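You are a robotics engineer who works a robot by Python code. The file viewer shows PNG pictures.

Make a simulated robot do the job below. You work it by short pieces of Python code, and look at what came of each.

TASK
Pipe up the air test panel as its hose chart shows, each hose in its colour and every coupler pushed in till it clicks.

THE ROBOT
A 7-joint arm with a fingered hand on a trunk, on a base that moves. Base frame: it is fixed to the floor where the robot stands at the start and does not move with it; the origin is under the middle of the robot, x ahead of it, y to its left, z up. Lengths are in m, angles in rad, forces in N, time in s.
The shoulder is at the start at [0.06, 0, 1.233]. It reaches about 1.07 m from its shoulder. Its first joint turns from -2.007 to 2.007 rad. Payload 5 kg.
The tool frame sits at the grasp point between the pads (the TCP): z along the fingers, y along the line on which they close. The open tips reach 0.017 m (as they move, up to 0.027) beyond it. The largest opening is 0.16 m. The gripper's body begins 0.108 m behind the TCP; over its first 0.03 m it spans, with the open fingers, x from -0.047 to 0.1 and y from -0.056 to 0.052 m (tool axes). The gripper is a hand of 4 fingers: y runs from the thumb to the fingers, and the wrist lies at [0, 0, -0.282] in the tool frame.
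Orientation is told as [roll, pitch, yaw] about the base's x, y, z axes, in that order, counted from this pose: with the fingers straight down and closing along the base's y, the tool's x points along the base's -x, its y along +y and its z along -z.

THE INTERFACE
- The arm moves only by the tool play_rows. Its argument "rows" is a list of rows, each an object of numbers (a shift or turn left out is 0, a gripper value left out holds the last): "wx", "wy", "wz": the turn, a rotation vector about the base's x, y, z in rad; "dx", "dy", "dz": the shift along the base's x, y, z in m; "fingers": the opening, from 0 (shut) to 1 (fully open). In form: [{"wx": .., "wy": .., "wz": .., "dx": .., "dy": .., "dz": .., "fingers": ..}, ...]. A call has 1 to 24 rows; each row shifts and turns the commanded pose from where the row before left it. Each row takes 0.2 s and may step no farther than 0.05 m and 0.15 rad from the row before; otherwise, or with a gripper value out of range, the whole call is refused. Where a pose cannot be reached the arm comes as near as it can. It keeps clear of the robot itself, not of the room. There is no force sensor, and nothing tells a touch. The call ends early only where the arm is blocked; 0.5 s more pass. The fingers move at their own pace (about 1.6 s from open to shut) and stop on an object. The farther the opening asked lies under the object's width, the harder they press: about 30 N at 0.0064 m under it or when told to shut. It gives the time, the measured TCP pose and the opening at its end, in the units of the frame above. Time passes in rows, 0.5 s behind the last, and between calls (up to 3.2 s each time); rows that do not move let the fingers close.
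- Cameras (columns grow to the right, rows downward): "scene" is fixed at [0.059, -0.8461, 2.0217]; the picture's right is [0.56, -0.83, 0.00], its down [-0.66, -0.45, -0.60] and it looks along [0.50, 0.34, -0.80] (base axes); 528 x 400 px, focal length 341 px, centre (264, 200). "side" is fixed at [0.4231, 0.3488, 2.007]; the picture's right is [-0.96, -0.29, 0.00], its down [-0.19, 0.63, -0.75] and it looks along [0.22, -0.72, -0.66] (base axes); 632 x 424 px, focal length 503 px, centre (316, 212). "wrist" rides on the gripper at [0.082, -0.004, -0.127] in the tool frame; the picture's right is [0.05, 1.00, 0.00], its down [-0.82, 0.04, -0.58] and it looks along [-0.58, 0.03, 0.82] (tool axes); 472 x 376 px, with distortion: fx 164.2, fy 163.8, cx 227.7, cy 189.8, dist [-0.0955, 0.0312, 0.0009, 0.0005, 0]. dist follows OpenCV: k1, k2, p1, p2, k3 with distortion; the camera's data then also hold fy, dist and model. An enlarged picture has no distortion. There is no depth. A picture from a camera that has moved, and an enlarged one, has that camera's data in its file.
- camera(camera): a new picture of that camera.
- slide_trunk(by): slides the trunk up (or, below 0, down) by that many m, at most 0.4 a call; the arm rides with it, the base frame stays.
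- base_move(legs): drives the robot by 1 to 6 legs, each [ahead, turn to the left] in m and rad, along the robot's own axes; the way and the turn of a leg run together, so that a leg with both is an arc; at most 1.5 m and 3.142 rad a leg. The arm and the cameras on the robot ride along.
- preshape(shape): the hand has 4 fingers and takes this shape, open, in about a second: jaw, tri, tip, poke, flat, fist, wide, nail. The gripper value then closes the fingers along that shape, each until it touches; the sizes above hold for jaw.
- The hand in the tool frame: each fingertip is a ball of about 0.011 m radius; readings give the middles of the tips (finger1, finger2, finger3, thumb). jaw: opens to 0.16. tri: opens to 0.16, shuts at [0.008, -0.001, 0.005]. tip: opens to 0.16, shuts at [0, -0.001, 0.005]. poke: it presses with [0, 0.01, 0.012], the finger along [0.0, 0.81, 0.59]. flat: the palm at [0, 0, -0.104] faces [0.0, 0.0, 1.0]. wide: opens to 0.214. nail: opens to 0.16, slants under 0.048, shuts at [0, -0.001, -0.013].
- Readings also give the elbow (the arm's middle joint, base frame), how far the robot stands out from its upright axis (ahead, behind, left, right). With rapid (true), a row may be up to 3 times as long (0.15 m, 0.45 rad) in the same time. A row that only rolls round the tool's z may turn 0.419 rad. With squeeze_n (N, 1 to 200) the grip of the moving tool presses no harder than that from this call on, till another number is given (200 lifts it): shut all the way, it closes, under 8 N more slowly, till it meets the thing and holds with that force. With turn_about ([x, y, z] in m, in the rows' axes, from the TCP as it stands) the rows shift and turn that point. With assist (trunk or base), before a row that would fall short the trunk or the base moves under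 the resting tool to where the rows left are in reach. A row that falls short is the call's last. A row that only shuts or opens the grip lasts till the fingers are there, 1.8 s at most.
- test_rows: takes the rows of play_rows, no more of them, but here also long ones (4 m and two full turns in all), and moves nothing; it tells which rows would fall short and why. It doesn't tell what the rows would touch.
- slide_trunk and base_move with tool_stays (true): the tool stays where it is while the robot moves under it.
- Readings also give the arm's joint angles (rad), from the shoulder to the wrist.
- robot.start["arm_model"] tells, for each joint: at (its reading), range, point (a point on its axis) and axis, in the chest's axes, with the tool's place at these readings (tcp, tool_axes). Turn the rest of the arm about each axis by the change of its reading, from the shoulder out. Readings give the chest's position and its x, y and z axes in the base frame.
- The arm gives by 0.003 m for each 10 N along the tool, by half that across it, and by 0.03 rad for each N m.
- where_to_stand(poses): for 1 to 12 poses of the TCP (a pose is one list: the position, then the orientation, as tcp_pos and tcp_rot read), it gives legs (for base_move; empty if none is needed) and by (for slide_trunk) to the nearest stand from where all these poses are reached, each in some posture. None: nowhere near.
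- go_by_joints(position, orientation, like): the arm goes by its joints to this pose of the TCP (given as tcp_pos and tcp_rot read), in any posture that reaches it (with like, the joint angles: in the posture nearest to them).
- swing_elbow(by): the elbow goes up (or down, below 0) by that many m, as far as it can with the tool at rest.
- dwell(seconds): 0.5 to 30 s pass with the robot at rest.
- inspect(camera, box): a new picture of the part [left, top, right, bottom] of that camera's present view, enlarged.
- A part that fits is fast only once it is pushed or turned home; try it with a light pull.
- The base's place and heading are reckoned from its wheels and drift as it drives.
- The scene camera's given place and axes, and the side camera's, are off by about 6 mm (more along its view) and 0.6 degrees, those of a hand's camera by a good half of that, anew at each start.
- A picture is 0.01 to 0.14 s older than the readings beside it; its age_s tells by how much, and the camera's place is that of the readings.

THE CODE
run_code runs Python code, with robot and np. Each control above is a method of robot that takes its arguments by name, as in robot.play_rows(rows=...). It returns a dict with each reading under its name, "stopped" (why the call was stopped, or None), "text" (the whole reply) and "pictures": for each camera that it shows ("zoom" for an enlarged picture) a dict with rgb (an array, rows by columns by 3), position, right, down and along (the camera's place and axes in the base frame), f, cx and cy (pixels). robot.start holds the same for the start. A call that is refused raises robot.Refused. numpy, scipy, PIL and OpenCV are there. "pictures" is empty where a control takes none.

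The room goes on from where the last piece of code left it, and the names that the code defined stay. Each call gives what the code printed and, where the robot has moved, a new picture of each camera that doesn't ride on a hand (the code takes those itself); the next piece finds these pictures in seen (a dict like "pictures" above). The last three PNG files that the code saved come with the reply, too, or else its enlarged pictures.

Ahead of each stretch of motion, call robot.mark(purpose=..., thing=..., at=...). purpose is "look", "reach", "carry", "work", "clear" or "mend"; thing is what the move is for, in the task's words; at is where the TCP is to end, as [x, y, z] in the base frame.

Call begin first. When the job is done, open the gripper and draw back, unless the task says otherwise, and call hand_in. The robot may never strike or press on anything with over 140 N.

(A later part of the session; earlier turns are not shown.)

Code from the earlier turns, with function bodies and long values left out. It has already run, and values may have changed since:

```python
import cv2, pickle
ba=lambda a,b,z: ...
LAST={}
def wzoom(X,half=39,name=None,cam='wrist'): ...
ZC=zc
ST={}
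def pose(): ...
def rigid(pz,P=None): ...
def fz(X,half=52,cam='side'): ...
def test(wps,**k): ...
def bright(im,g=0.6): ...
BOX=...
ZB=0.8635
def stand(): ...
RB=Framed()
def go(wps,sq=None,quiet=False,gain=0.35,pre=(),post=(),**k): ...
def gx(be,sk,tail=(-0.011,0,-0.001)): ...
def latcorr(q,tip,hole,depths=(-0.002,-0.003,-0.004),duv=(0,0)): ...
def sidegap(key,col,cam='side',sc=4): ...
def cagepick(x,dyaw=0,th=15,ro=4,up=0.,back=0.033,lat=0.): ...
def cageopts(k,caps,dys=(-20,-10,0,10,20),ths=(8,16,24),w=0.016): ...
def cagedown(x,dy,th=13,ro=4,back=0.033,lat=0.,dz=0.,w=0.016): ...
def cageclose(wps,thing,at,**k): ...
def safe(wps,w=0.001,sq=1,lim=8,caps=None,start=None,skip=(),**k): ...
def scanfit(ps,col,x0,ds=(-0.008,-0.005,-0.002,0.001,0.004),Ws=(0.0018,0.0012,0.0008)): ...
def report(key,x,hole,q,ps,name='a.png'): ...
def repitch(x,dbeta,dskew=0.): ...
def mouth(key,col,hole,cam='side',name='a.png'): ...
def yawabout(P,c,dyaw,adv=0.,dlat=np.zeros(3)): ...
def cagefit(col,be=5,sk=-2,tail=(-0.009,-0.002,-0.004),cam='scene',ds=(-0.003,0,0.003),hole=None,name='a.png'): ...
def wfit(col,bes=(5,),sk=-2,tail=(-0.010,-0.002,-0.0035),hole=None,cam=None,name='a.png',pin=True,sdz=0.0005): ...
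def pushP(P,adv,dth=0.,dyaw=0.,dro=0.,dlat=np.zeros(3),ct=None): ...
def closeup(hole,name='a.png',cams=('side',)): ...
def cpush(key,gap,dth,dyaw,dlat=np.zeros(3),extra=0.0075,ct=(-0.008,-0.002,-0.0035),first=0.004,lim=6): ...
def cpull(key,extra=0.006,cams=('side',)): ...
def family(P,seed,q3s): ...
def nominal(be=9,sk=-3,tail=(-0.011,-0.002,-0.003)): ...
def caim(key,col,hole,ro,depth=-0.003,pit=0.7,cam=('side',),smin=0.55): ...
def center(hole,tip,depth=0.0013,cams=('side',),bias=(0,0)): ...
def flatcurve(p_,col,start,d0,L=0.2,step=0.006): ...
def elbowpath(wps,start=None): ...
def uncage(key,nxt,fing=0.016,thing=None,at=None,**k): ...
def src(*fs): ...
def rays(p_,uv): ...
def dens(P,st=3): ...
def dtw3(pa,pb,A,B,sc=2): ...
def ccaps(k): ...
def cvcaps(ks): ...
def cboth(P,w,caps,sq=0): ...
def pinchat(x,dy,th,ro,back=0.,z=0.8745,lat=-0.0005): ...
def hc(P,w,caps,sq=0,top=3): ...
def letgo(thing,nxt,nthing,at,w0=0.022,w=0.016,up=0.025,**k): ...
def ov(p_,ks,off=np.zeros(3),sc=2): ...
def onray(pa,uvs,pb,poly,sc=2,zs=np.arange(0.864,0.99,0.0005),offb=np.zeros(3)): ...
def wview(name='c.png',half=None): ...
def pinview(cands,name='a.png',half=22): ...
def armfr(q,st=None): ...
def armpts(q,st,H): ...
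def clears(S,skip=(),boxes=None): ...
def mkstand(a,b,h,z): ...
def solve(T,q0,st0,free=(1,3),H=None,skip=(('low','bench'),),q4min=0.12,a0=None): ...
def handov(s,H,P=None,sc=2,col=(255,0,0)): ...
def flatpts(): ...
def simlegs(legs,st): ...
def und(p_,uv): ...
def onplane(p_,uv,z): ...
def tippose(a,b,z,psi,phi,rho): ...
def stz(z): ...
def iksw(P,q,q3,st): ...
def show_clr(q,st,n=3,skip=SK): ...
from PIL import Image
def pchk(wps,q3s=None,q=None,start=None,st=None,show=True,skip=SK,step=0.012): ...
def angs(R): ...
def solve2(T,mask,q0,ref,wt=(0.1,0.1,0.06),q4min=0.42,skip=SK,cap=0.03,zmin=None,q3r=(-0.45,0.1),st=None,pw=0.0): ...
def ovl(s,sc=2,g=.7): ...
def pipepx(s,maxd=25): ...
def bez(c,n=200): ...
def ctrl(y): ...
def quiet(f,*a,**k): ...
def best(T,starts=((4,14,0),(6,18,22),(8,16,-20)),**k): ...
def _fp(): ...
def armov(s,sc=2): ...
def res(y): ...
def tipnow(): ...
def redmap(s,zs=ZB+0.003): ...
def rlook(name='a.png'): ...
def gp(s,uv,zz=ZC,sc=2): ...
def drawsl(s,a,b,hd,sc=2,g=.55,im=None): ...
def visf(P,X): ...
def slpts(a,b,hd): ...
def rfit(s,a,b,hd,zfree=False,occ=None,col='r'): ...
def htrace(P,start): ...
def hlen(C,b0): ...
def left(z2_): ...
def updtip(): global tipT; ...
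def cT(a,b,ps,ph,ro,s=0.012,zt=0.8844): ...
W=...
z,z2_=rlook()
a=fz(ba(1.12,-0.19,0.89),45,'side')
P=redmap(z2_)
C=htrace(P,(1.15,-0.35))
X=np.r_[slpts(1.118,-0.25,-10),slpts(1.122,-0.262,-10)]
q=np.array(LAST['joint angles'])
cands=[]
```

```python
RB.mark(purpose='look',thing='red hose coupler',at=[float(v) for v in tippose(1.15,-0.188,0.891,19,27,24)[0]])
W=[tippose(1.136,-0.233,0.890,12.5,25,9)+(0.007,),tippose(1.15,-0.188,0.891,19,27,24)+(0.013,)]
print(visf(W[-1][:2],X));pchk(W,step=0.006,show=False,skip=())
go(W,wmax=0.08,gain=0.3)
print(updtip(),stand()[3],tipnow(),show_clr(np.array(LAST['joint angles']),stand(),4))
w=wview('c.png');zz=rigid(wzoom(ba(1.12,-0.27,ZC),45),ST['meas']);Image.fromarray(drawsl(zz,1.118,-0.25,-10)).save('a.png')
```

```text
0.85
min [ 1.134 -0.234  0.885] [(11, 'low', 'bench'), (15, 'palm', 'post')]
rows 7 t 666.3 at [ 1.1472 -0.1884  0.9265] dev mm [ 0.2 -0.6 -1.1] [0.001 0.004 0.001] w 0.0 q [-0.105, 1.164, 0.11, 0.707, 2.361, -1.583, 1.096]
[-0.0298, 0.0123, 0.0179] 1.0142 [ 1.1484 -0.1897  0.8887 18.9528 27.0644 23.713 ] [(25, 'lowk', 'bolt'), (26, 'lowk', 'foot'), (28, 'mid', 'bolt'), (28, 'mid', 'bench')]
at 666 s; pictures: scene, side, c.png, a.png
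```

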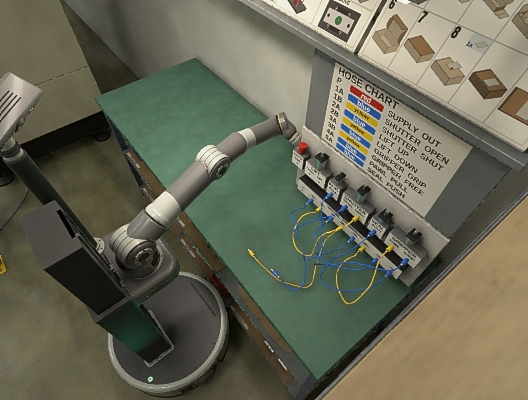

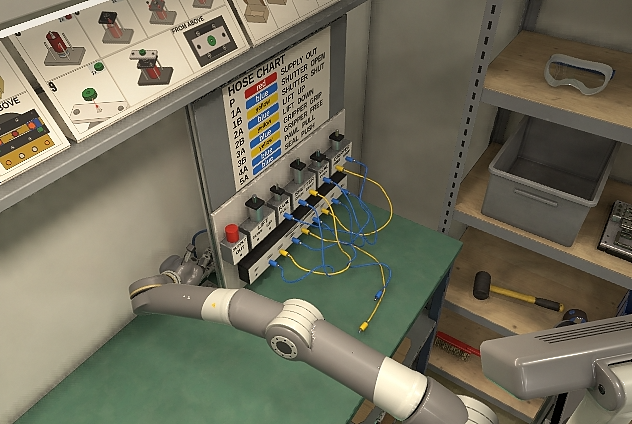

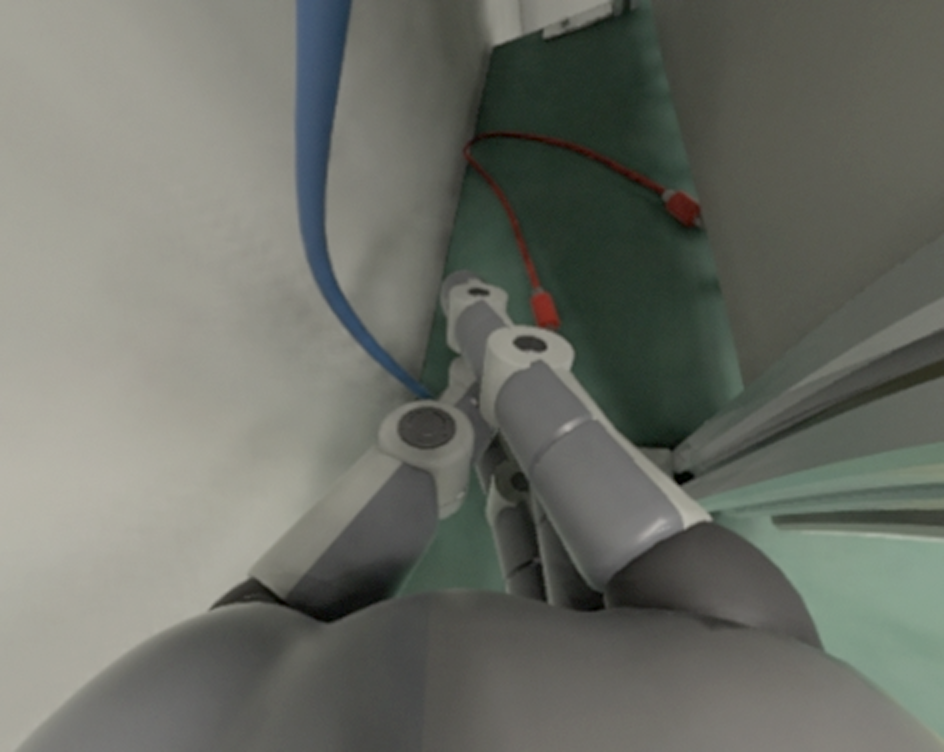

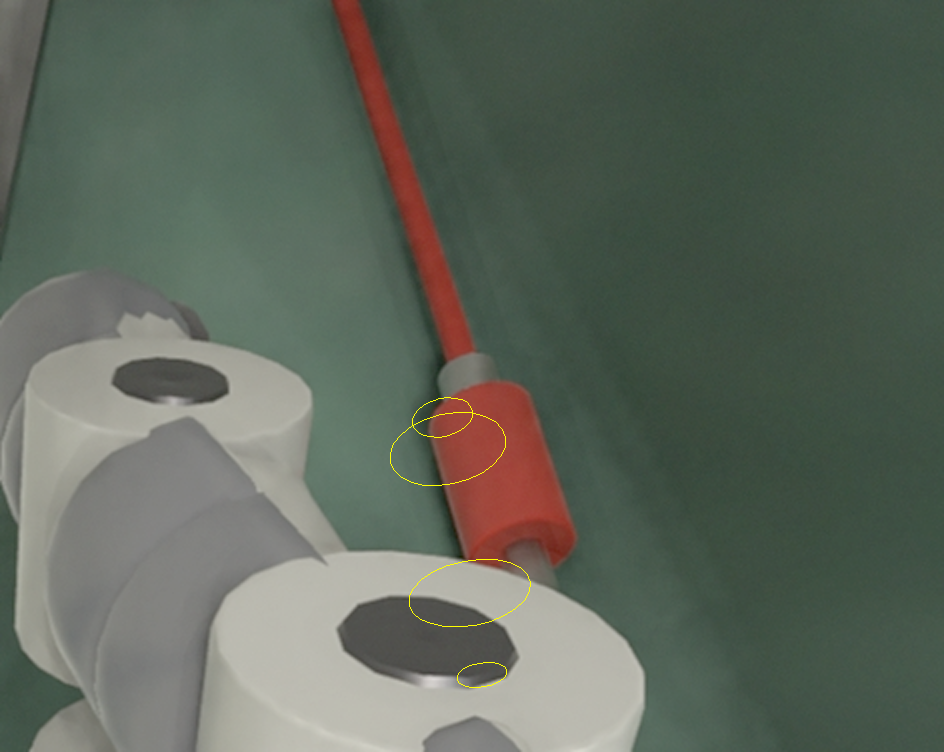

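```python
x=rfit(zz,1.112,-0.256,-18,False,lambda E:E[:,1]<272)
print(gp(zz,[(457,345),(425,250),(390,140),(348,5)],ZC-0.003))
q=np.array(LAST['joint angles'])
for T in((1.088,-0.245,0.8755),(1.091,-0.25,0.8755),(1.093,-0.255,0.8755),(1.088,-0.238,0.8755)):
    for ang in((8,18,0),(10,18,-25)):
        q0,e=iksw(tippose(*T,*ang),q,0.1,stand());solve2(T,(1,1,1),q0,np.array(ang,float),wt=(0.05,0.05,0.03),q4min=0.36,q3r=(0.04,0.2),cap=0.02,skip=(('low','bench'),('lowk','bench')))
```

```text
[ 1.1129 -0.2551  0.8707] heading -15.5 65 0.3
[[ 1.1201 -0.2814]
 [ 1.1256 -0.2994]
 [ 1.1322 -0.322 ]
 [ 1.141  -0.3527]]
clr 5.3 tip [ 1.088 -0.245  0.876] ang [  3.1  23.9 -13.7] q [-0.08  1.38  0.12  0.36  2.5  -1.93  0.58] [(5, 'low', 'post'), (5, 'palm', 'post'), (5, 'mid', 'post'), (13, 'lowk', 'post')]
clr 5.3 tip [ 1.088 -0.245  0.876] ang [  3.1  23.9 -13.7] q [-0.07  1.38  0.17  0.36  2.46 -1.94  0.58] [(5, 'low', 'post'), (5, 'mid', 'post'), (5, 'palm', 'post'), (13, 'lowk', 'post')]
clr 7.0 tip [ 1.091 -0.25   0.876] ang [  3.7  19.4 -13.3] q [-0.07  1.41  0.17  0.36  2.38 -1.95  0.62] [(7, 'low', 'post'), (7, 'palm', 'post'), (7, 'mid', 'post'), (12, 'block', 'bench')]
clr 7.0 tip [ 1.091 -0.25   0.876] ang [  3.7  19.4 -13.3] q [-0.09  1.41  0.09  0.36  2.45 -1.93  0.6 ] [(7, 'low', 'post'), (7, 'palm', 'post'), (7, 'mid', 'post'), (12, 'block', 'bench')]
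clr 6.6 tip [ 1.093 -0.255  0.876] ang [  4.1  16.8 -12.9] q [-0.08  1.43  0.14  0.36  2.37 -1.93  0.63] [(7, 'palm', 'post'), (7, 'block', 'bench'), (7, 'low', 'post'), (8, 'mid', 'post')]
clr 6.6 tip [ 1.093 -0.255  0.876] ang [  4.1  16.8 -12.9] q [-0.09  1.42  0.07  0.36  2.42 -1.92  0.62] [(7, 'palm', 'post'), (7, 'block', 'bench'), (7, 'low', 'post'), (8, 'mid', 'post')]
clr 5.4 tip [ 1.088 -0.238  0.876] ang [  3.3  28.7 -14.5] q [-0.05  1.36  0.2   0.36  2.51 -1.93  0.54] [(5, 'low', 'post'), (5, 'mid', 'post'), (5, 'palm', 'post'), (12, 'lowk', 'post')]
clr 5.9 tip [ 1.088 -0.238  0.876] ang [  4.2  17.9 -20.6] q [-0.11  1.42  0.08  0.36  2.44 -1.94  0.5 ] [(6, 'low', 'post'), (6, 'mid', 'post'), (7, 'block', 'bench'), (10, 'lowk', 'post')]
at 666 s; pictures: none, as the robot has not moved
```

```python
RB.mark(purpose='work',thing='red hose: steer the coupler past the foot',at=[float(v) for v in tippose(1.137,-0.254,0.876,11,22,8)[0]])
W=[tippose(1.126,-0.226,0.895,11,21,5)+(0.014,),tippose(1.101,-0.251,0.893,5.5,15,-8)+(0.011,),tippose(1.0945,-0.256,0.887,4.5,15,-11)+(0.006,),tippose(1.0945,-0.256,0.8755,4.4,18,-11)+(0.006,),tippose(1.116,-0.255,0.8755,7.5,20,-2)+(0.009,),tippose(1.137,-0.254,0.8755,11,22,8)+(0.009,)]
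pchk(W,step=0.005,skip=(('low','bench'),('lowk','bench')));test(W)
```

```text
[ 1.145 -0.195  0.89 ] [-0.1   1.19  0.11  0.67  2.37 -1.62  1.06] e0.0000 m0.50 [(20, 'low', 'foot'), (21, 'low', 'bolt')]
[ 1.142 -0.2    0.891] [-0.1   1.21  0.11  0.64  2.37 -1.65  1.02] e0.0000 m0.49 [(20, 'low', 'bolt'), (21, 'low', 'foot')]
[ 1.138 -0.206  0.892] [-0.1   1.23  0.11  0.61  2.37 -1.68  0.98] e0.0000 m0.49 [(19, 'low', 'bolt'), (21, 'lowk', 'bolt')]
[ 1.135 -0.212  0.892] [-0.1   1.25  0.11  0.58  2.38 -1.71  0.94] e0.0000 m0.49 [(20, 'low', 'bolt'), (22, 'lowk', 'bolt')]
[ 1.131 -0.217  0.893] [-0.1   1.27  0.11  0.54  2.38 -1.74  0.9 ] e0.0000 m0.48 [(21, 'low', 'bolt'), (21, 'palm', 'post')]
[ 1.128 -0.223  0.894] [-0.1   1.29  0.11  0.51  2.38 -1.76  0.87] e0.0000 m0.48 [(20, 'palm', 'post'), (22, 'mid', 'post')]
[ 1.124 -0.228  0.895] [-0.1   1.31  0.1   0.48  2.38 -1.79  0.83] e0.0000 m0.45 [(19, 'palm', 'post'), (20, 'mid', 'post')]
[ 1.12  -0.232  0.894] [-0.1   1.33  0.1   0.46  2.38 -1.82  0.8 ] e0.0000 m0.43 [(18, 'palm', 'post'), (18, 'mid', 'post')]
[ 1.115 -0.237  0.894] [-0.1   1.35  0.1   0.44  2.38 -1.84  0.78] e0.0000 m0.41 [(16, 'palm', 'post'), (16, 'mid', 'post')]
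[ 1.111 -0.241  0.894] [-0.1   1.36  0.09  0.42  2.38 -1.86  0.75] e0.0000 m0.39 [(14, 'mid', 'post'), (15, 'palm', 'post')]
[ 1.107 -0.245  0.893] [-0.1   1.38  0.09  0.4   2.37 -1.89  0.73] e0.0000 m0.37 [(12, 'mid', 'post'), (14, 'palm', 'post')]
[ 1.102 -0.25   0.893] [-0.1   1.39  0.09  0.39  2.37 -1.91  0.7 ] e0.0000 m0.35 [(10, 'mid', 'post'), (12, 'palm', 'post')]
[ 1.099 -0.253  0.891] [-0.1   1.4   0.09  0.39  2.37 -1.92  0.69] e0.0000 m0.36 [(9, 'mid', 'post'), (10, 'palm', 'post')]
[ 1.095 -0.255  0.888] [-0.09  1.4   0.09  0.4   2.37 -1.92  0.67] e0.0000 m0.37 [(7, 'palm', 'post'), (8, 'low', 'post')]
[ 1.094 -0.256  0.883] [-0.09  1.4   0.1   0.4   2.38 -1.92  0.67] e0.0000 m0.37 [(6, 'palm', 'post'), (7, 'low', 'post')]
[ 1.094 -0.256  0.878] [-0.08  1.4   0.11  0.4   2.39 -1.91  0.66] e0.0000 m0.36 [(5, 'palm', 'post'), (7, 'low', 'post')]
[ 1.098 -0.256  0.875] [-0.08  1.4   0.11  0.39  2.39 -1.9   0.66] e0.0000 m0.35 [(7, 'palm', 'post'), (10, 'low', 'post')]
[ 1.104 -0.256  0.875] [-0.08  1.4   0.11  0.37  2.39 -1.87  0.68] e0.0000 m0.34 [(9, 'palm', 'post'), (14, 'block', 'bench')]
[ 1.111 -0.255  0.875] [-0.08  1.41  0.11  0.35  2.39 -1.85  0.7 ] e0.0000 m0.32 [(12, 'palm', 'post'), (15, 'low', 'bolt')]
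[ 1.117 -0.255  0.875] [-0.07  1.41  0.11  0.34  2.38 -1.83  0.72] e0.0000 m0.31 [(14, 'palm', 'post'), (15, 'low', 'bolt')]
[ 1.124 -0.255  0.875] [-0.07  1.4   0.11  0.34  2.38 -1.8   0.75] e0.0000 m0.31 [(15, 'low', 'bolt'), (17, 'palm', 'post')]
[ 1.13  -0.254  0.875] [-0.07  1.4   0.11  0.35  2.38 -1.77  0.78] e0.0000 m0.32 [(16, 'low', 'bolt'), (18, 'palm', 'post')]
[ 1.137 -0.254  0.876] [-0.07  1.39  0.1   0.36  2.37 -1.74  0.81] e0.0000 m0.33 [(16, 'low', 'bolt'), (19, 'lowk', 'bolt')]
[ 1.137 -0.254  0.876] [-0.07  1.39  0.1   0.36  2.37 -1.74  0.81] e0.0000 m0.33 [(16, 'low', 'bolt'), (19, 'lowk', 'bolt')]
min [ 1.094 -0.256  0.878] [(5, 'palm', 'post'), (7, 'low', 'post')]
14 rows: every row is in reach
at 666 s; pictures: scene, side
```

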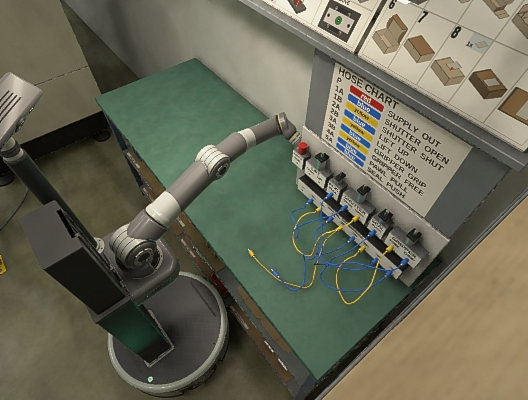

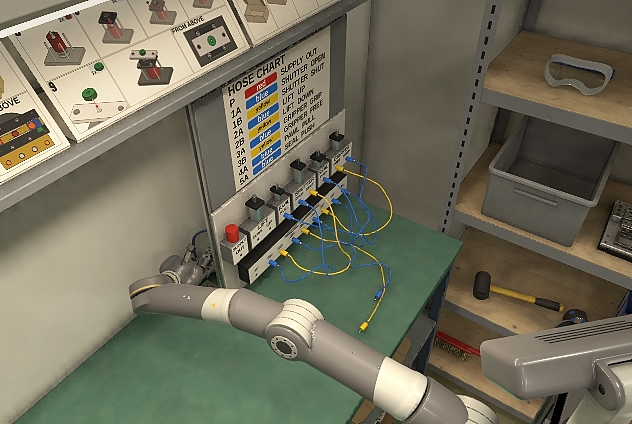

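```python
go(W+[tippose(1.128,-0.248,0.877,10,23,8)+(0.007,)],wmax=0.08,gain=0.3)
print(updtip(),stand()[3],tipnow(),show_clr(np.array(LAST['joint angles']),stand(),4))
w=wview('c.png');zz=rigid(wzoom(ba(1.15,-0.275,ZC),42),ST['meas']);Image.fromarray(drawsl(zz,1.152,-0.25,0)).save('a.png')
```

```text
rows 18 t 670.2 at [ 1.1353 -0.2426  0.9127] dev mm [ 0.5 -0.4 -0.8] [-0.006 -0.001  0.005] w 0.0 q [-0.065, 1.319, 0.122, 0.483, 2.368, -1.749, 0.881]
[-0.0298, 0.0123, 0.0179] 1.0142 [ 1.1286 -0.2486  0.8762 10.3296 22.672   8.1232] [(12, 'palm', 'post'), (17, 'lowk', 'bench'), (18, 'lowk', 'bolt'), (24, 'mid', 'post')]
at 670 s; pictures: scene, side, c.png, a.png
```

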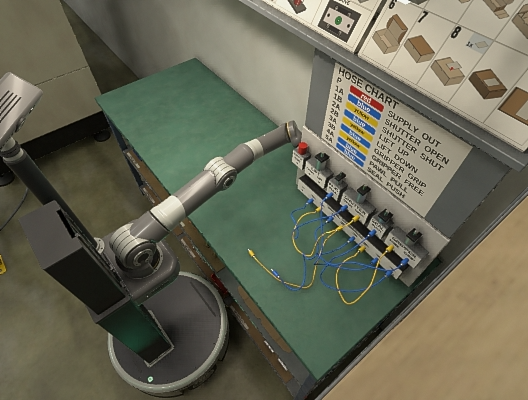

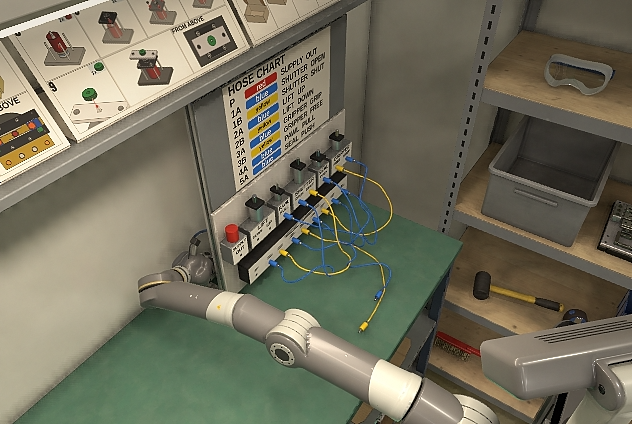

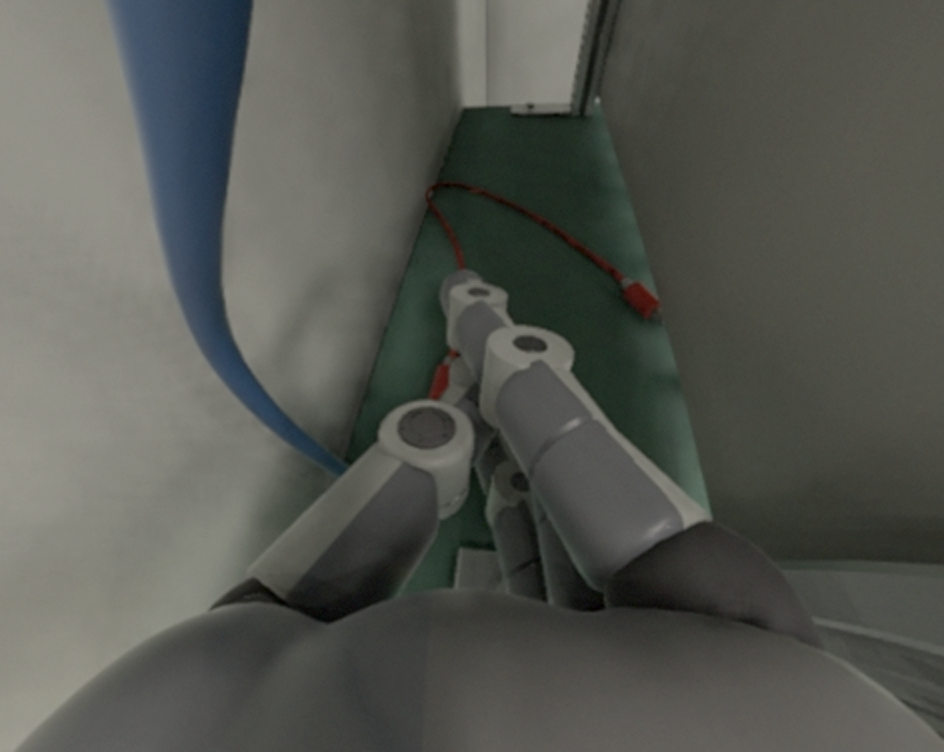

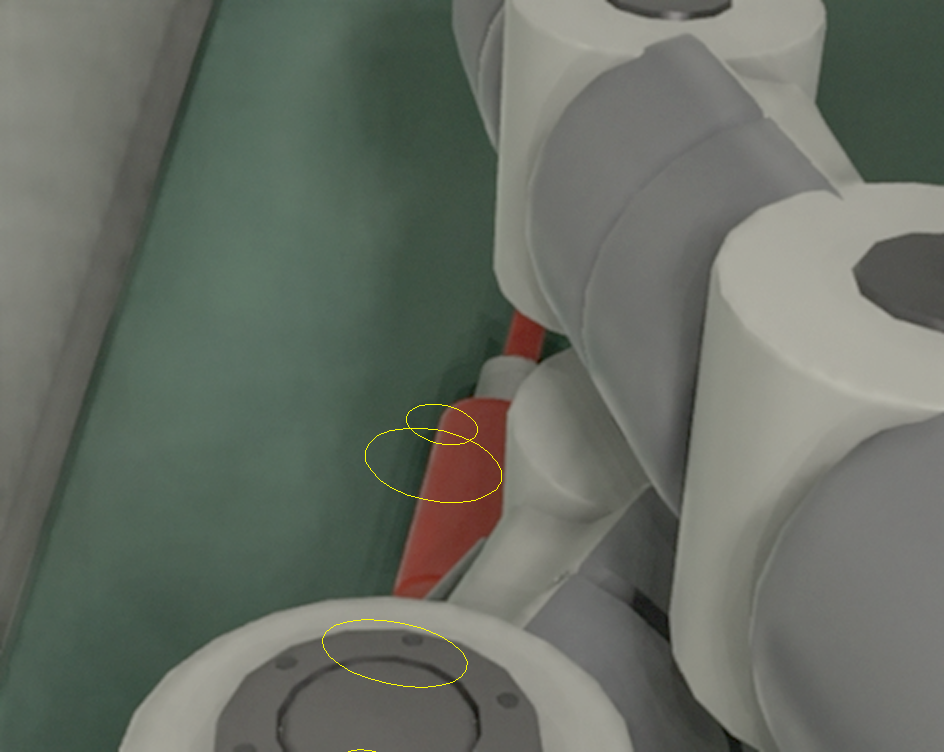

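```python
print('edge',gp(zz,[(441,416),(397,585)]),'ferrule',gp(zz,[(511,375)]),'hose',gp(zz,[(527,330)],ZC-0.001))
go([tippose(1.121,-0.247,0.8775,9,22,5)+(0.007,)],gain=0.3)
print(updtip(),tipnow(),show_clr(np.array(LAST['joint angles']),stand(),4))
zz=rigid(wzoom(ba(1.145,-0.275,ZC),42),ST['meas']);Image.fromarray(drawsl(zz,1.146,-0.2555,2)).save('a.png')
```

```text
edge [[ 1.1522 -0.2681]
 [ 1.1532 -0.2465]] ferrule [[ 1.1453 -0.2743]] hose [[ 1.1446 -0.2814]]
rows 1 t 671.1 at [ 1.1299 -0.2406  0.9133] dev mm [ 0.6 -0.1  1.3] [ 0.002 -0.005  0.003] w 0.0 q [-0.068, 1.312, 0.124, 0.499, 2.374, -1.777, 0.864]
[-0.0298, 0.0123, 0.0179] [ 1.1218 -0.247   0.8788  9.2831 22.1413  5.3207] [(9, 'palm', 'post'), (19, 'lowk', 'bench'), (19, 'mid', 'post'), (20, 'lowk', 'bolt')]
at 671 s; pictures: scene, side, a.png
```

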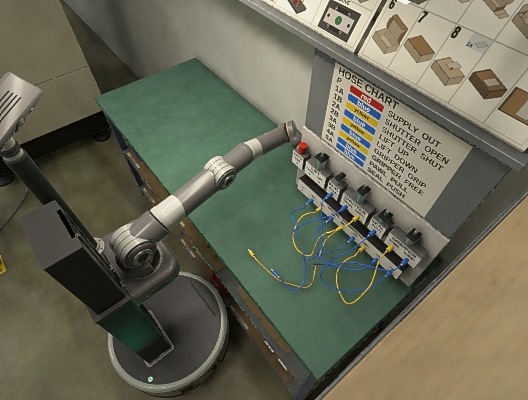

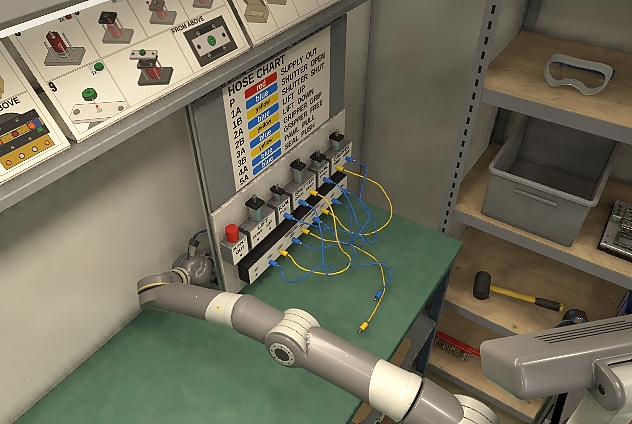

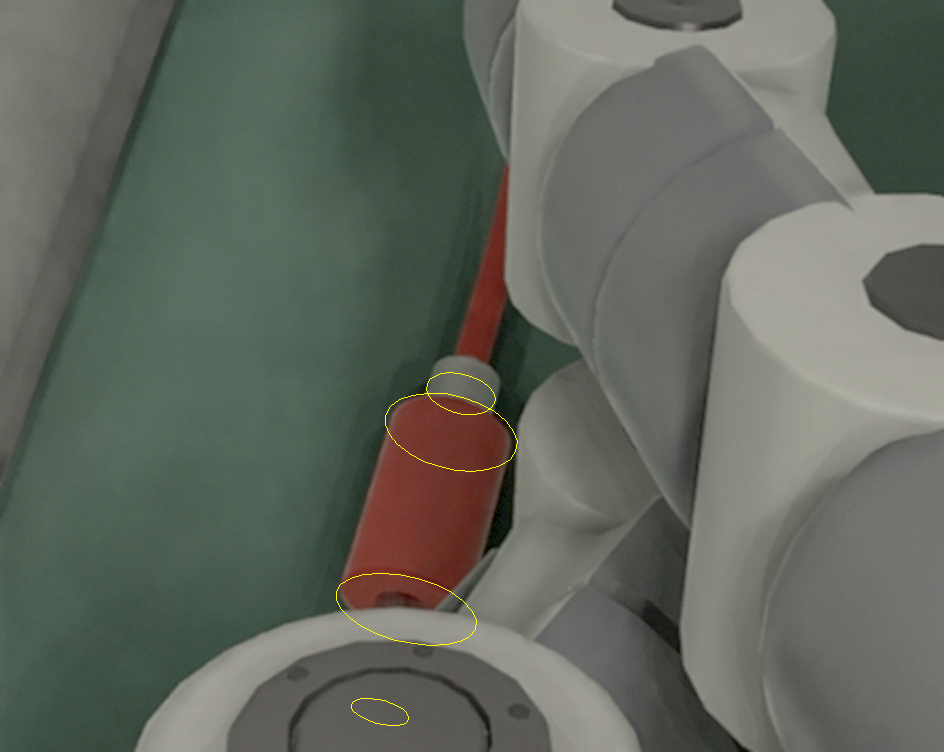

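```python
RB.mark(purpose='work',thing='red hose: draw the coupler out by its rear edge',at=[float(v) for v in tippose(1.144,-0.195,0.88,15.5,29,8)[0]])
W=[tippose(1.124,-0.254,0.890,9,19,5)+(0.008,),tippose(1.143,-0.278,0.891,12,15,7)+(0.01,),tippose(1.1477,-0.284,0.886,12.5,15.5,8)+(0.005,),tippose(1.1477,-0.283,0.8800,12.5,17.5,8)+(0.004,)]
W2=[tippose(1.1475,-0.265,0.8798,13,21,8)+(0.007,),tippose(1.147,-0.24,0.8795,13.5,25,8)+(0.007,),tippose(1.145,-0.195,0.8795,15.5,28,8)+(0.007,)]
pchk(W+W2,step=0.008)
go(W,wmax=0.06,gain=0.2);print(updtip(),tipnow())
z,z2_=rlook('b.png')
```

```text
[ 1.123 -0.251  0.885] [-0.07  1.34  0.11  0.44  2.36 -1.79  0.84] e0.0000 m0.41 [(12, 'palm', 'post'), (22, 'mid', 'post')]
[ 1.125 -0.256  0.89 ] [-0.07  1.36  0.1   0.42  2.34 -1.79  0.84] e0.0000 m0.39 [(14, 'palm', 'post'), (24, 'mid', 'post')]
[ 1.131 -0.263  0.89 ] [-0.07  1.36  0.09  0.42  2.32 -1.76  0.84] e0.0000 m0.39 [(16, 'palm', 'post'), (25, 'thumb', 'pipe')]
[ 1.136 -0.269  0.891] [-0.07  1.37  0.07  0.42  2.3  -1.74  0.84] e0.0000 m0.39 [(17, 'palm', 'post'), (20, 'thumb', 'pipe')]
[ 1.141 -0.276  0.891] [-0.06  1.38  0.06  0.42  2.27 -1.71  0.84] e0.0000 m0.38 [(15, 'thumb', 'pipe'), (17, 'cam', 'pipe')]
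[ 1.146 -0.281  0.888] [-0.06  1.39  0.06  0.4   2.26 -1.69  0.83] e0.0000 m0.36 [(10, 'thumb', 'pipe'), (11, 'cam', 'pipe')]
[ 1.148 -0.283  0.882] [-0.05  1.4   0.07  0.37  2.27 -1.68  0.81] e0.0000 m0.34 [(5, 'cam', 'pipe'), (8, 'thumb', 'pipe')]
[ 1.148 -0.277  0.88 ] [-0.05  1.4   0.09  0.37  2.29 -1.68  0.8 ] e0.0000 m0.34 [(6, 'cam', 'pipe'), (9, 'thumb', 'pipe')]
[ 1.148 -0.268  0.88 ] [-0.05  1.39  0.11  0.37  2.31 -1.68  0.78] e0.0000 m0.33 [(10, 'cam', 'pipe'), (12, 'thumb', 'pipe')]
[ 1.147 -0.259  0.88 ] [-0.05  1.38  0.12  0.36  2.33 -1.69  0.77] e0.0000 m0.33 [(13, 'thumb', 'pipe'), (14, 'cam', 'pipe')]
[ 1.147 -0.251  0.88 ] [-0.06  1.38  0.14  0.35  2.34 -1.7   0.76] e0.0000 m0.31 [(15, 'thumb', 'wall'), (16, 'thumb', 'pipe')]
[ 1.147 -0.243  0.88 ] [-0.06  1.38  0.15  0.33  2.36 -1.71  0.75] e0.0000 m0.29 [(15, 'thumb', 'wall'), (17, 'palm', 'wall')]
[ 1.147 -0.234  0.879] [-0.07  1.37  0.16  0.34  2.37 -1.71  0.75] e0.0000 m0.30 [(15, 'thumb', 'wall'), (18, 'palm', 'wall')]
[ 1.146 -0.227  0.879] [-0.07  1.36  0.16  0.36  2.37 -1.71  0.76] e0.0000 m0.33 [(16, 'thumb', 'wall'), (18, 'lowk', 'bolt')]
[ 1.146 -0.219  0.879] [-0.08  1.35  0.17  0.38  2.38 -1.71  0.76] e0.0000 m0.35 [(17, 'thumb', 'wall'), (19, 'lowk', 'bolt')]
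[ 1.146 -0.211  0.879] [-0.09  1.34  0.17  0.4   2.38 -1.72  0.77] e0.0000 m0.36 [(17, 'thumb', 'wall'), (19, 'lowk', 'foot')]
[ 1.145 -0.203  0.879] [-0.09  1.33  0.18  0.41  2.39 -1.72  0.77] e0.0000 m0.37 [(17, 'lowk', 'foot'), (18, 'thumb', 'wall')]
[ 1.145 -0.195  0.88 ] [-0.1   1.32  0.18  0.42  2.39 -1.72  0.77] e0.0000 m0.38 [(17, 'lowk', 'foot'), (18, 'lowk', 'bolt')]
[ 1.145 -0.195  0.88 ] [-0.1   1.32  0.18  0.42  2.39 -1.72  0.77] e0.0000 m0.38 [(17, 'lowk', 'foot'), (18, 'lowk', 'bolt')]
min [ 1.148 -0.283  0.882] [(5, 'cam', 'pipe'), (8, 'thumb', 'pipe')]
rows 10 t 673.5 at [ 1.1537 -0.2737  0.9153] dev mm [-0.7  0.7 -0.3] [ 0.002  0.001 -0.   ] w 0.0 q [-0.045, 1.382, 0.082, 0.41, 2.272, -1.676, 0.824]
[-0.0299, 0.0116, 0.0169] [ 1.1474 -0.2812  0.8801 12.4525 17.6022  7.9255]
loop end b -0.5028
at 674 s; pictures: scene, side, b.png
```

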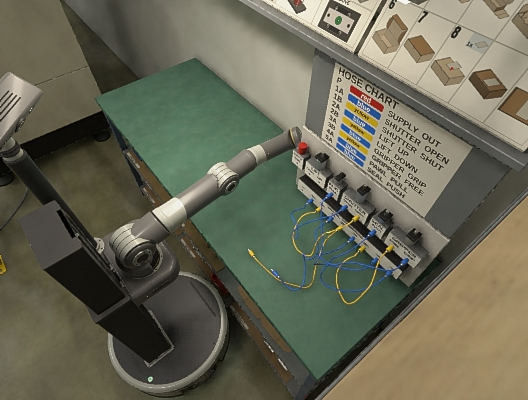

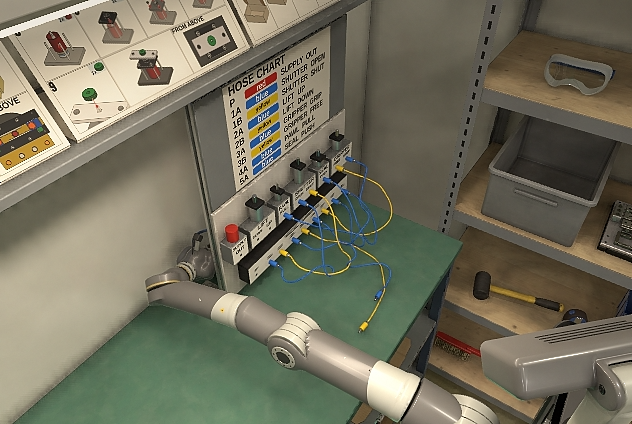

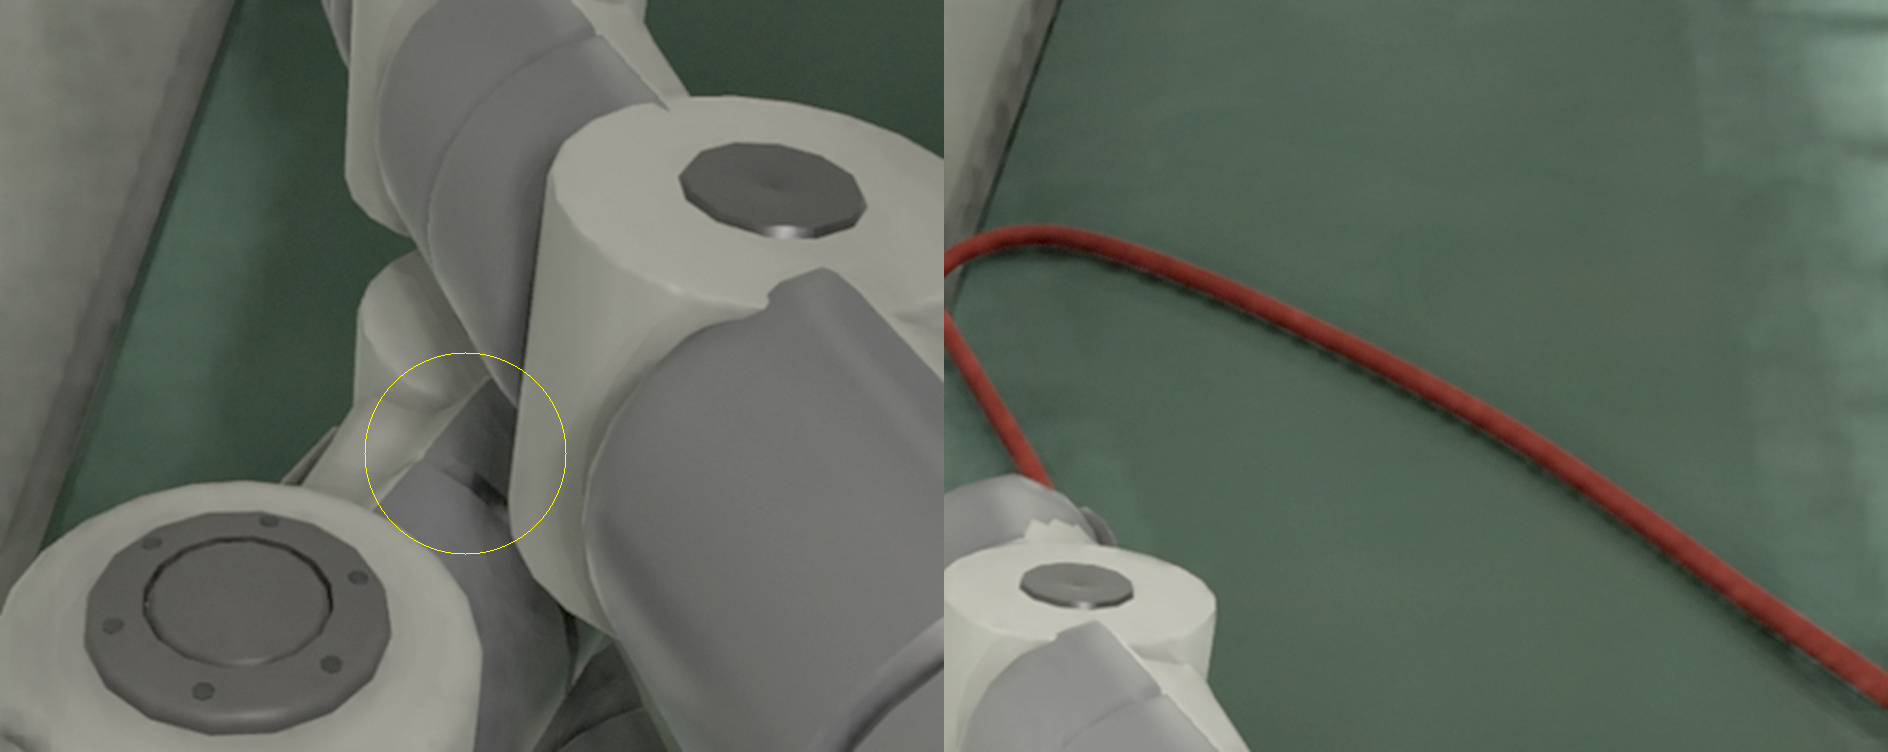

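```python
W2=[tippose(1.1475,-0.265,0.8798,13,21,8)+(0.007,),tippose(1.147,-0.24,0.8795,13.5,25,8)+(0.007,),tippose(1.145,-0.195,0.8795,15.5,28,8)+(0.007,)]
go(W2,wmax=0.06,gain=0)
print(stand()[3],tipnow(),LAST['fingertips'][2],show_clr(np.array(LAST['joint angles']),stand(),4))
w=wview('c.png')
zz=rigid(wzoom(ba(1.13,-0.36,ZC),85),ST['meas']);P=redmap(zz);C=htrace(P,(1.04,-0.38));print(np.round(C[::4],3),len(C)*0.008)
a=fz(ba(1.13,-0.17,0.88),45,'side');Image.fromarray(cv2.resize(bright(a['rgb'],.7),None,fx=2,fy=2,interpolation=cv2.INTER_CUBIC)).save('b.png')
```

```text
rows 13 t 676.7 at [ 1.152  -0.1928  0.9151] dev mm [-0.1  0.5  0.3] [-0.     0.001 -0.   ] w 0.0 q [-0.094, 1.311, 0.199, 0.44, 2.377, -1.723, 0.789]
1.0142 [ 1.1449 -0.1945  0.8798 15.4636 27.9724  7.9275] [-0.0298, 0.0111, 0.0175] [(16, 'lowk', 'bolt'), (16, 'lowk', 'foot'), (20, 'lowk', 'bench'), (20, 'thumb', 'wall')]
[[ 1.051 -0.364]
 [ 1.049 -0.364]
 [ 1.108 -0.401]
 [ 1.136 -0.416]
 [ 1.166 -0.428]
 [ 1.198 -0.425]
 [ 1.195 -0.391]
 [ 1.181 -0.363]
 [ 1.169 -0.334]
 [ 1.159 -0.303]] 0.304
at 677 s; pictures: scene, side, c.png, b.png
```

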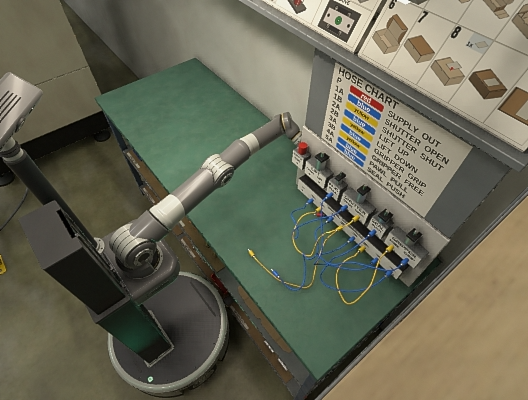

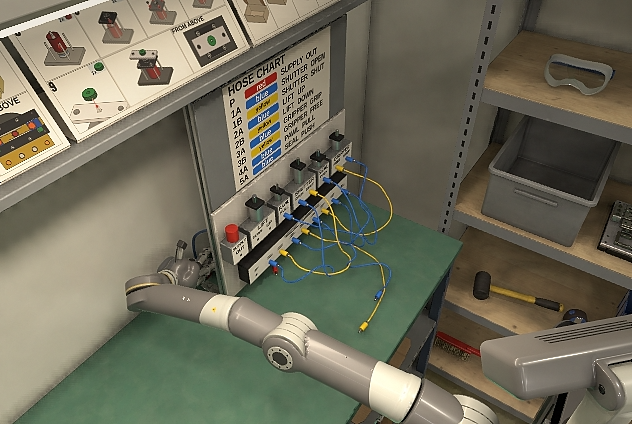

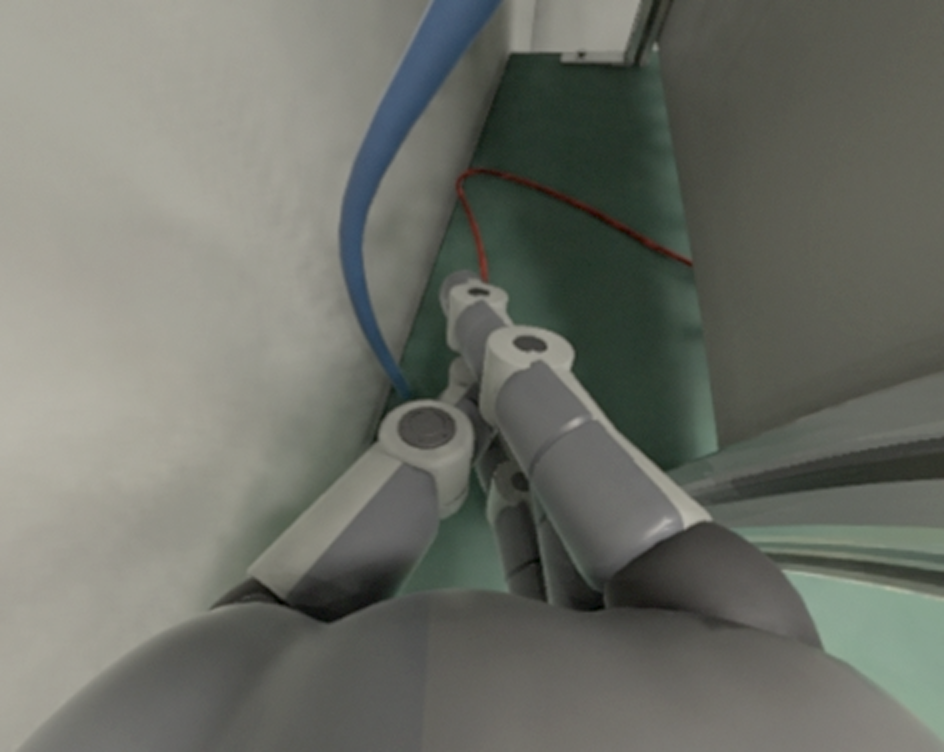

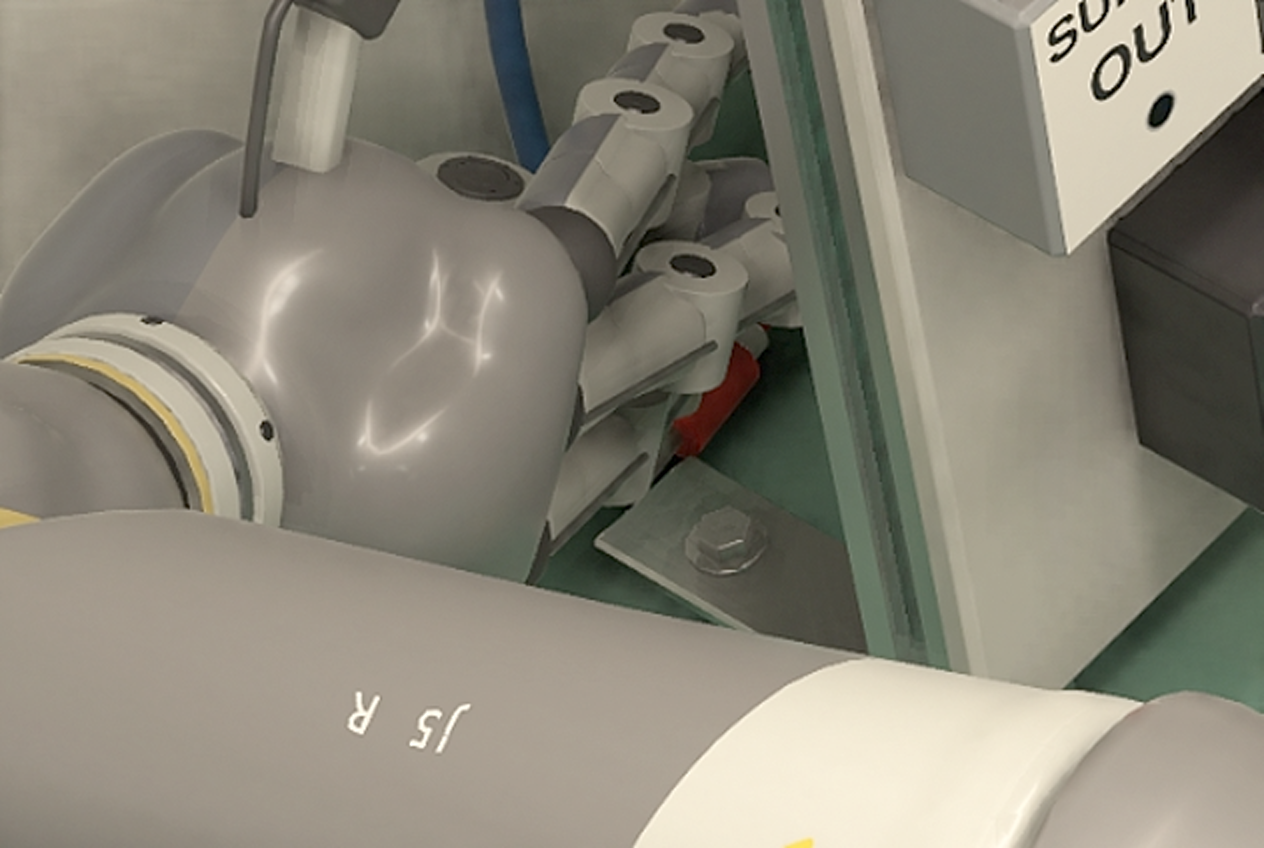

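```python
print('R2 side cam: ferrule',gp(a,[(755,340)]),'rear edge',gp(a,[(760,373)]),'front edge',gp(a,[(697,455)]),'foot',gp(a,[(692,458),(596,541)],ZB+0.004))
b1=fz(ba(0.98,-0.335,ZC),40,'side');b2=fz(ba(0.98,-0.335,ZC),32,'scene')
Image.fromarray(cv2.resize(bright(b1['rgb'],.7),None,fx=2,fy=2,interpolation=cv2.INTER_CUBIC)).save('a.png');Image.fromarray(cv2.resize(bright(b2['rgb'],.7),None,fx=2,fy=2,interpolation=cv2.INTER_CUBIC)).save('b.png')
```

```text
R2 side cam: ferrule [[ 1.1342 -0.2049]] rear edge [[ 1.1268 -0.1985]] front edge [[ 1.1219 -0.1739]] foot [[ 1.1245 -0.1745]
 [ 1.1253 -0.1463]]
at 677 s; pictures: a.png, b.png
```

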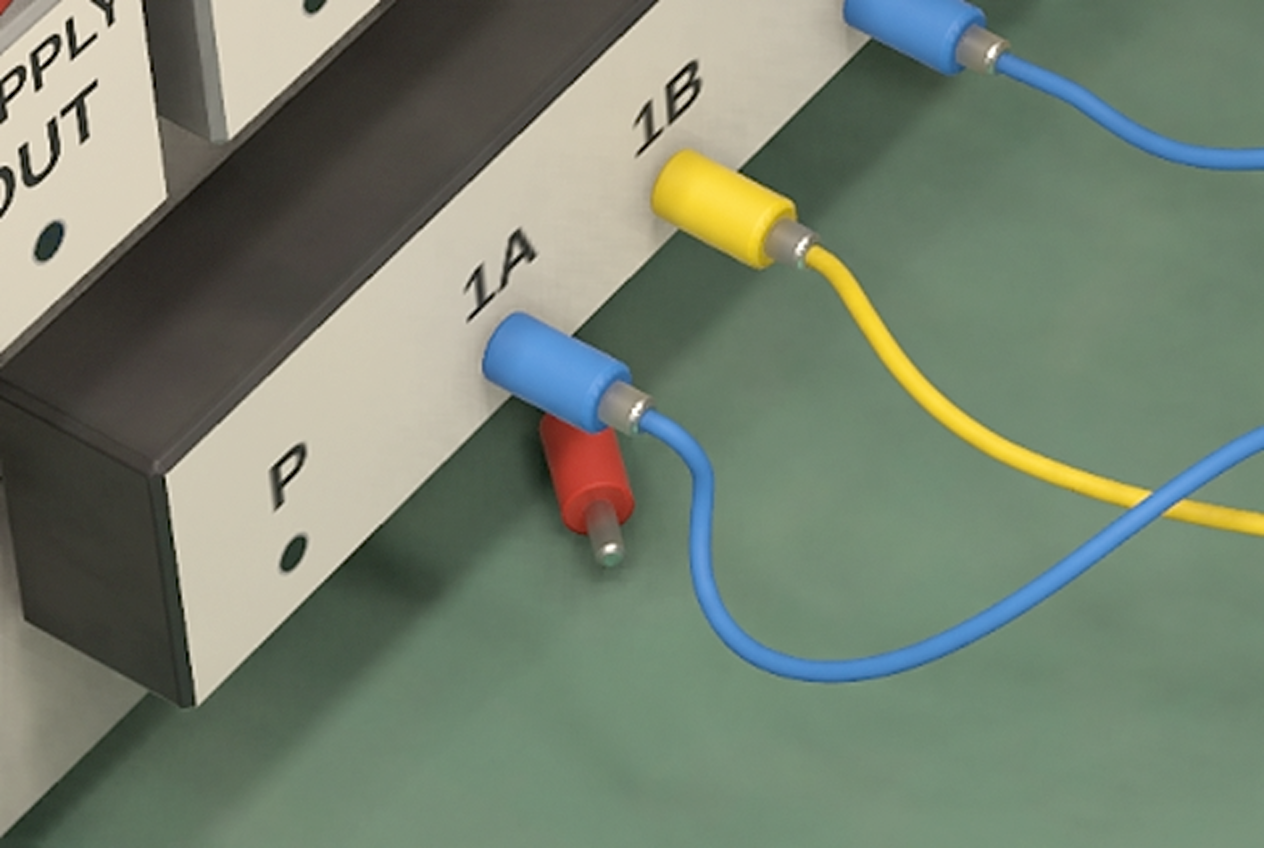

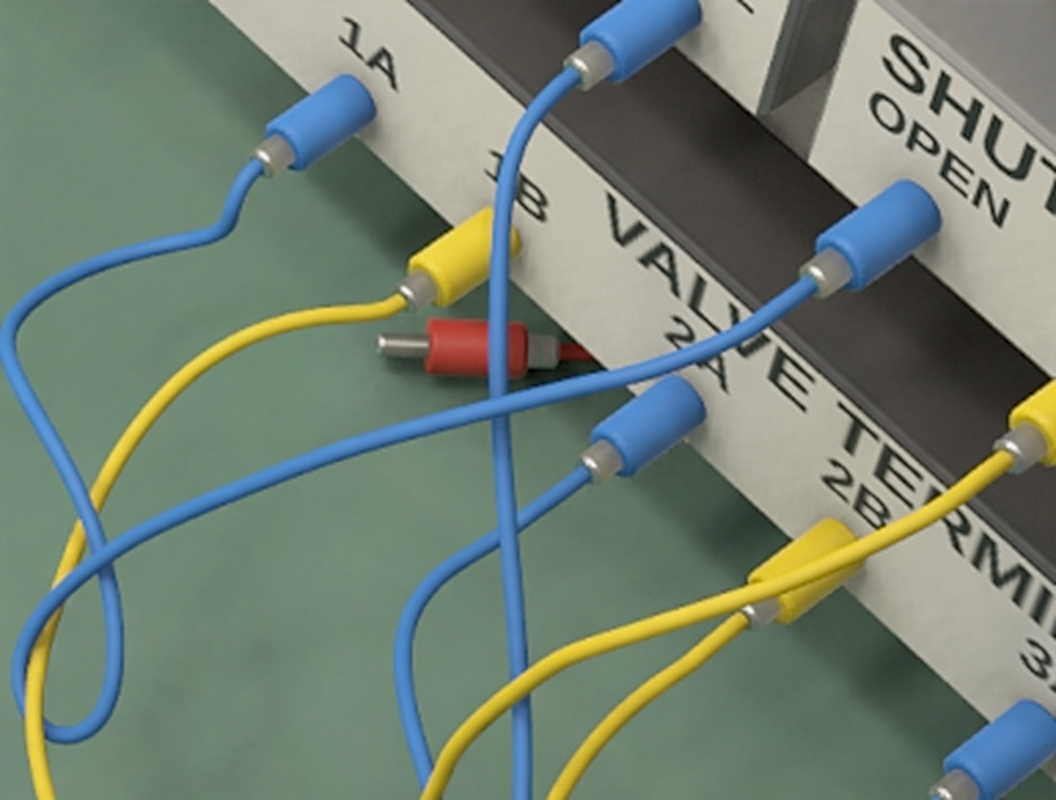

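```python
RB.mark(purpose='work',thing='red hose: steer the coupler past the foot',at=[float(v) for v in tippose(1.14,-0.19,0.877,16,30,8)[0]])
BOX['foot']=(1.049,1.126,-0.176,-0.145,0.86,0.868)
W=[tippose(1.146,-0.194,0.891,15.5,28,8)+(0.007,),tippose(1.116,-0.192,0.893,12,32,0)+(0.011,),tippose(1.1125,-0.192,0.886,11.5,34,0)+(0.006,),tippose(1.1125,-0.192,0.8768,11.5,34,0)+(0.006,),tippose(1.141,-0.190,0.8765,15.5,31,6)+(0.008,),tippose(1.128,-0.183,0.879,14,31,4)+(0.007,)]
pchk(W,step=0.007,skip=(('low','bench'),('lowk','bench')))
```

```text
[ 1.146 -0.194  0.886] [-0.09  1.32  0.2   0.41  2.38 -1.73  0.77] e0.0000 m0.37 [(19, 'low', 'foot'), (19, 'thumb', 'wall')]
[ 1.144 -0.194  0.891] [-0.09  1.31  0.21  0.41  2.39 -1.74  0.76] e0.0000 m0.37 [(20, 'thumb', 'wall'), (21, 'low', 'bolt')]
[ 1.136 -0.193  0.892] [-0.08  1.28  0.22  0.46  2.4  -1.75  0.75] e0.0000 m0.42 [(17, 'low', 'bolt'), (20, 'low', 'foot')]
[ 1.128 -0.193  0.892] [-0.08  1.25  0.23  0.5   2.42 -1.76  0.74] e0.0000 m0.44 [(14, 'low', 'bolt'), (18, 'low', 'foot')]
[ 1.12  -0.192  0.893] [-0.07  1.23  0.24  0.53  2.43 -1.78  0.72] e0.0000 m0.43 [(12, 'low', 'bolt'), (18, 'mid', 'post')]
[ 1.115 -0.192  0.89 ] [-0.06  1.22  0.25  0.55  2.45 -1.79  0.72] e0.0000 m0.41 [(10, 'low', 'bolt'), (13, 'mid', 'post')]
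[ 1.112 -0.192  0.884] [-0.05  1.22  0.26  0.56  2.46 -1.78  0.72] e0.0000 m0.40 [(5, 'low', 'bolt'), (12, 'low', 'foot')]
[ 1.112 -0.192  0.877] [-0.05  1.22  0.26  0.57  2.46 -1.77  0.73] e0.0000 m0.40 [(1, 'low', 'bolt'), (6, 'low', 'foot')]
[ 1.119 -0.192  0.877] [-0.06  1.24  0.25  0.54  2.44 -1.76  0.73] e0.0000 m0.42 [(0, 'low', 'bolt'), (5, 'low', 'foot')]
[ 1.127 -0.191  0.877] [-0.06  1.26  0.24  0.51  2.43 -1.74  0.73] e0.0000 m0.43 [(1, 'low', 'bolt'), (5, 'low', 'foot')]
[ 1.134 -0.19   0.877] [-0.07  1.28  0.24  0.48  2.41 -1.73  0.74] e0.0000 m0.45 [(5, 'low', 'foot'), (5, 'low', 'bolt')]
[ 1.14  -0.19   0.877] [-0.08  1.29  0.23  0.45  2.4  -1.72  0.74] e0.0000 m0.42 [(7, 'low', 'foot'), (10, 'low', 'bolt')]
[ 1.134 -0.186  0.878] [-0.08  1.27  0.23  0.49  2.41 -1.74  0.75] e0.0000 m0.45 [(5, 'low', 'foot'), (6, 'low', 'bolt')]
[ 1.128 -0.183  0.879] [-0.08  1.26  0.23  0.52  2.42 -1.75  0.77] e0.0000 m0.45 [(1, 'low', 'bolt'), (2, 'low', 'foot')]
[ 1.128 -0.183  0.879] [-0.08  1.26  0.23  0.52  2.42 -1.75  0.77] e0.0000 m0.45 [(1, 'low', 'bolt'), (2, 'low', 'foot')]
min [ 1.119 -0.192  0.877] [(0, 'low', 'bolt'), (5, 'low', 'foot')]
at 677 s; pictures: none, as the robot has not moved
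```

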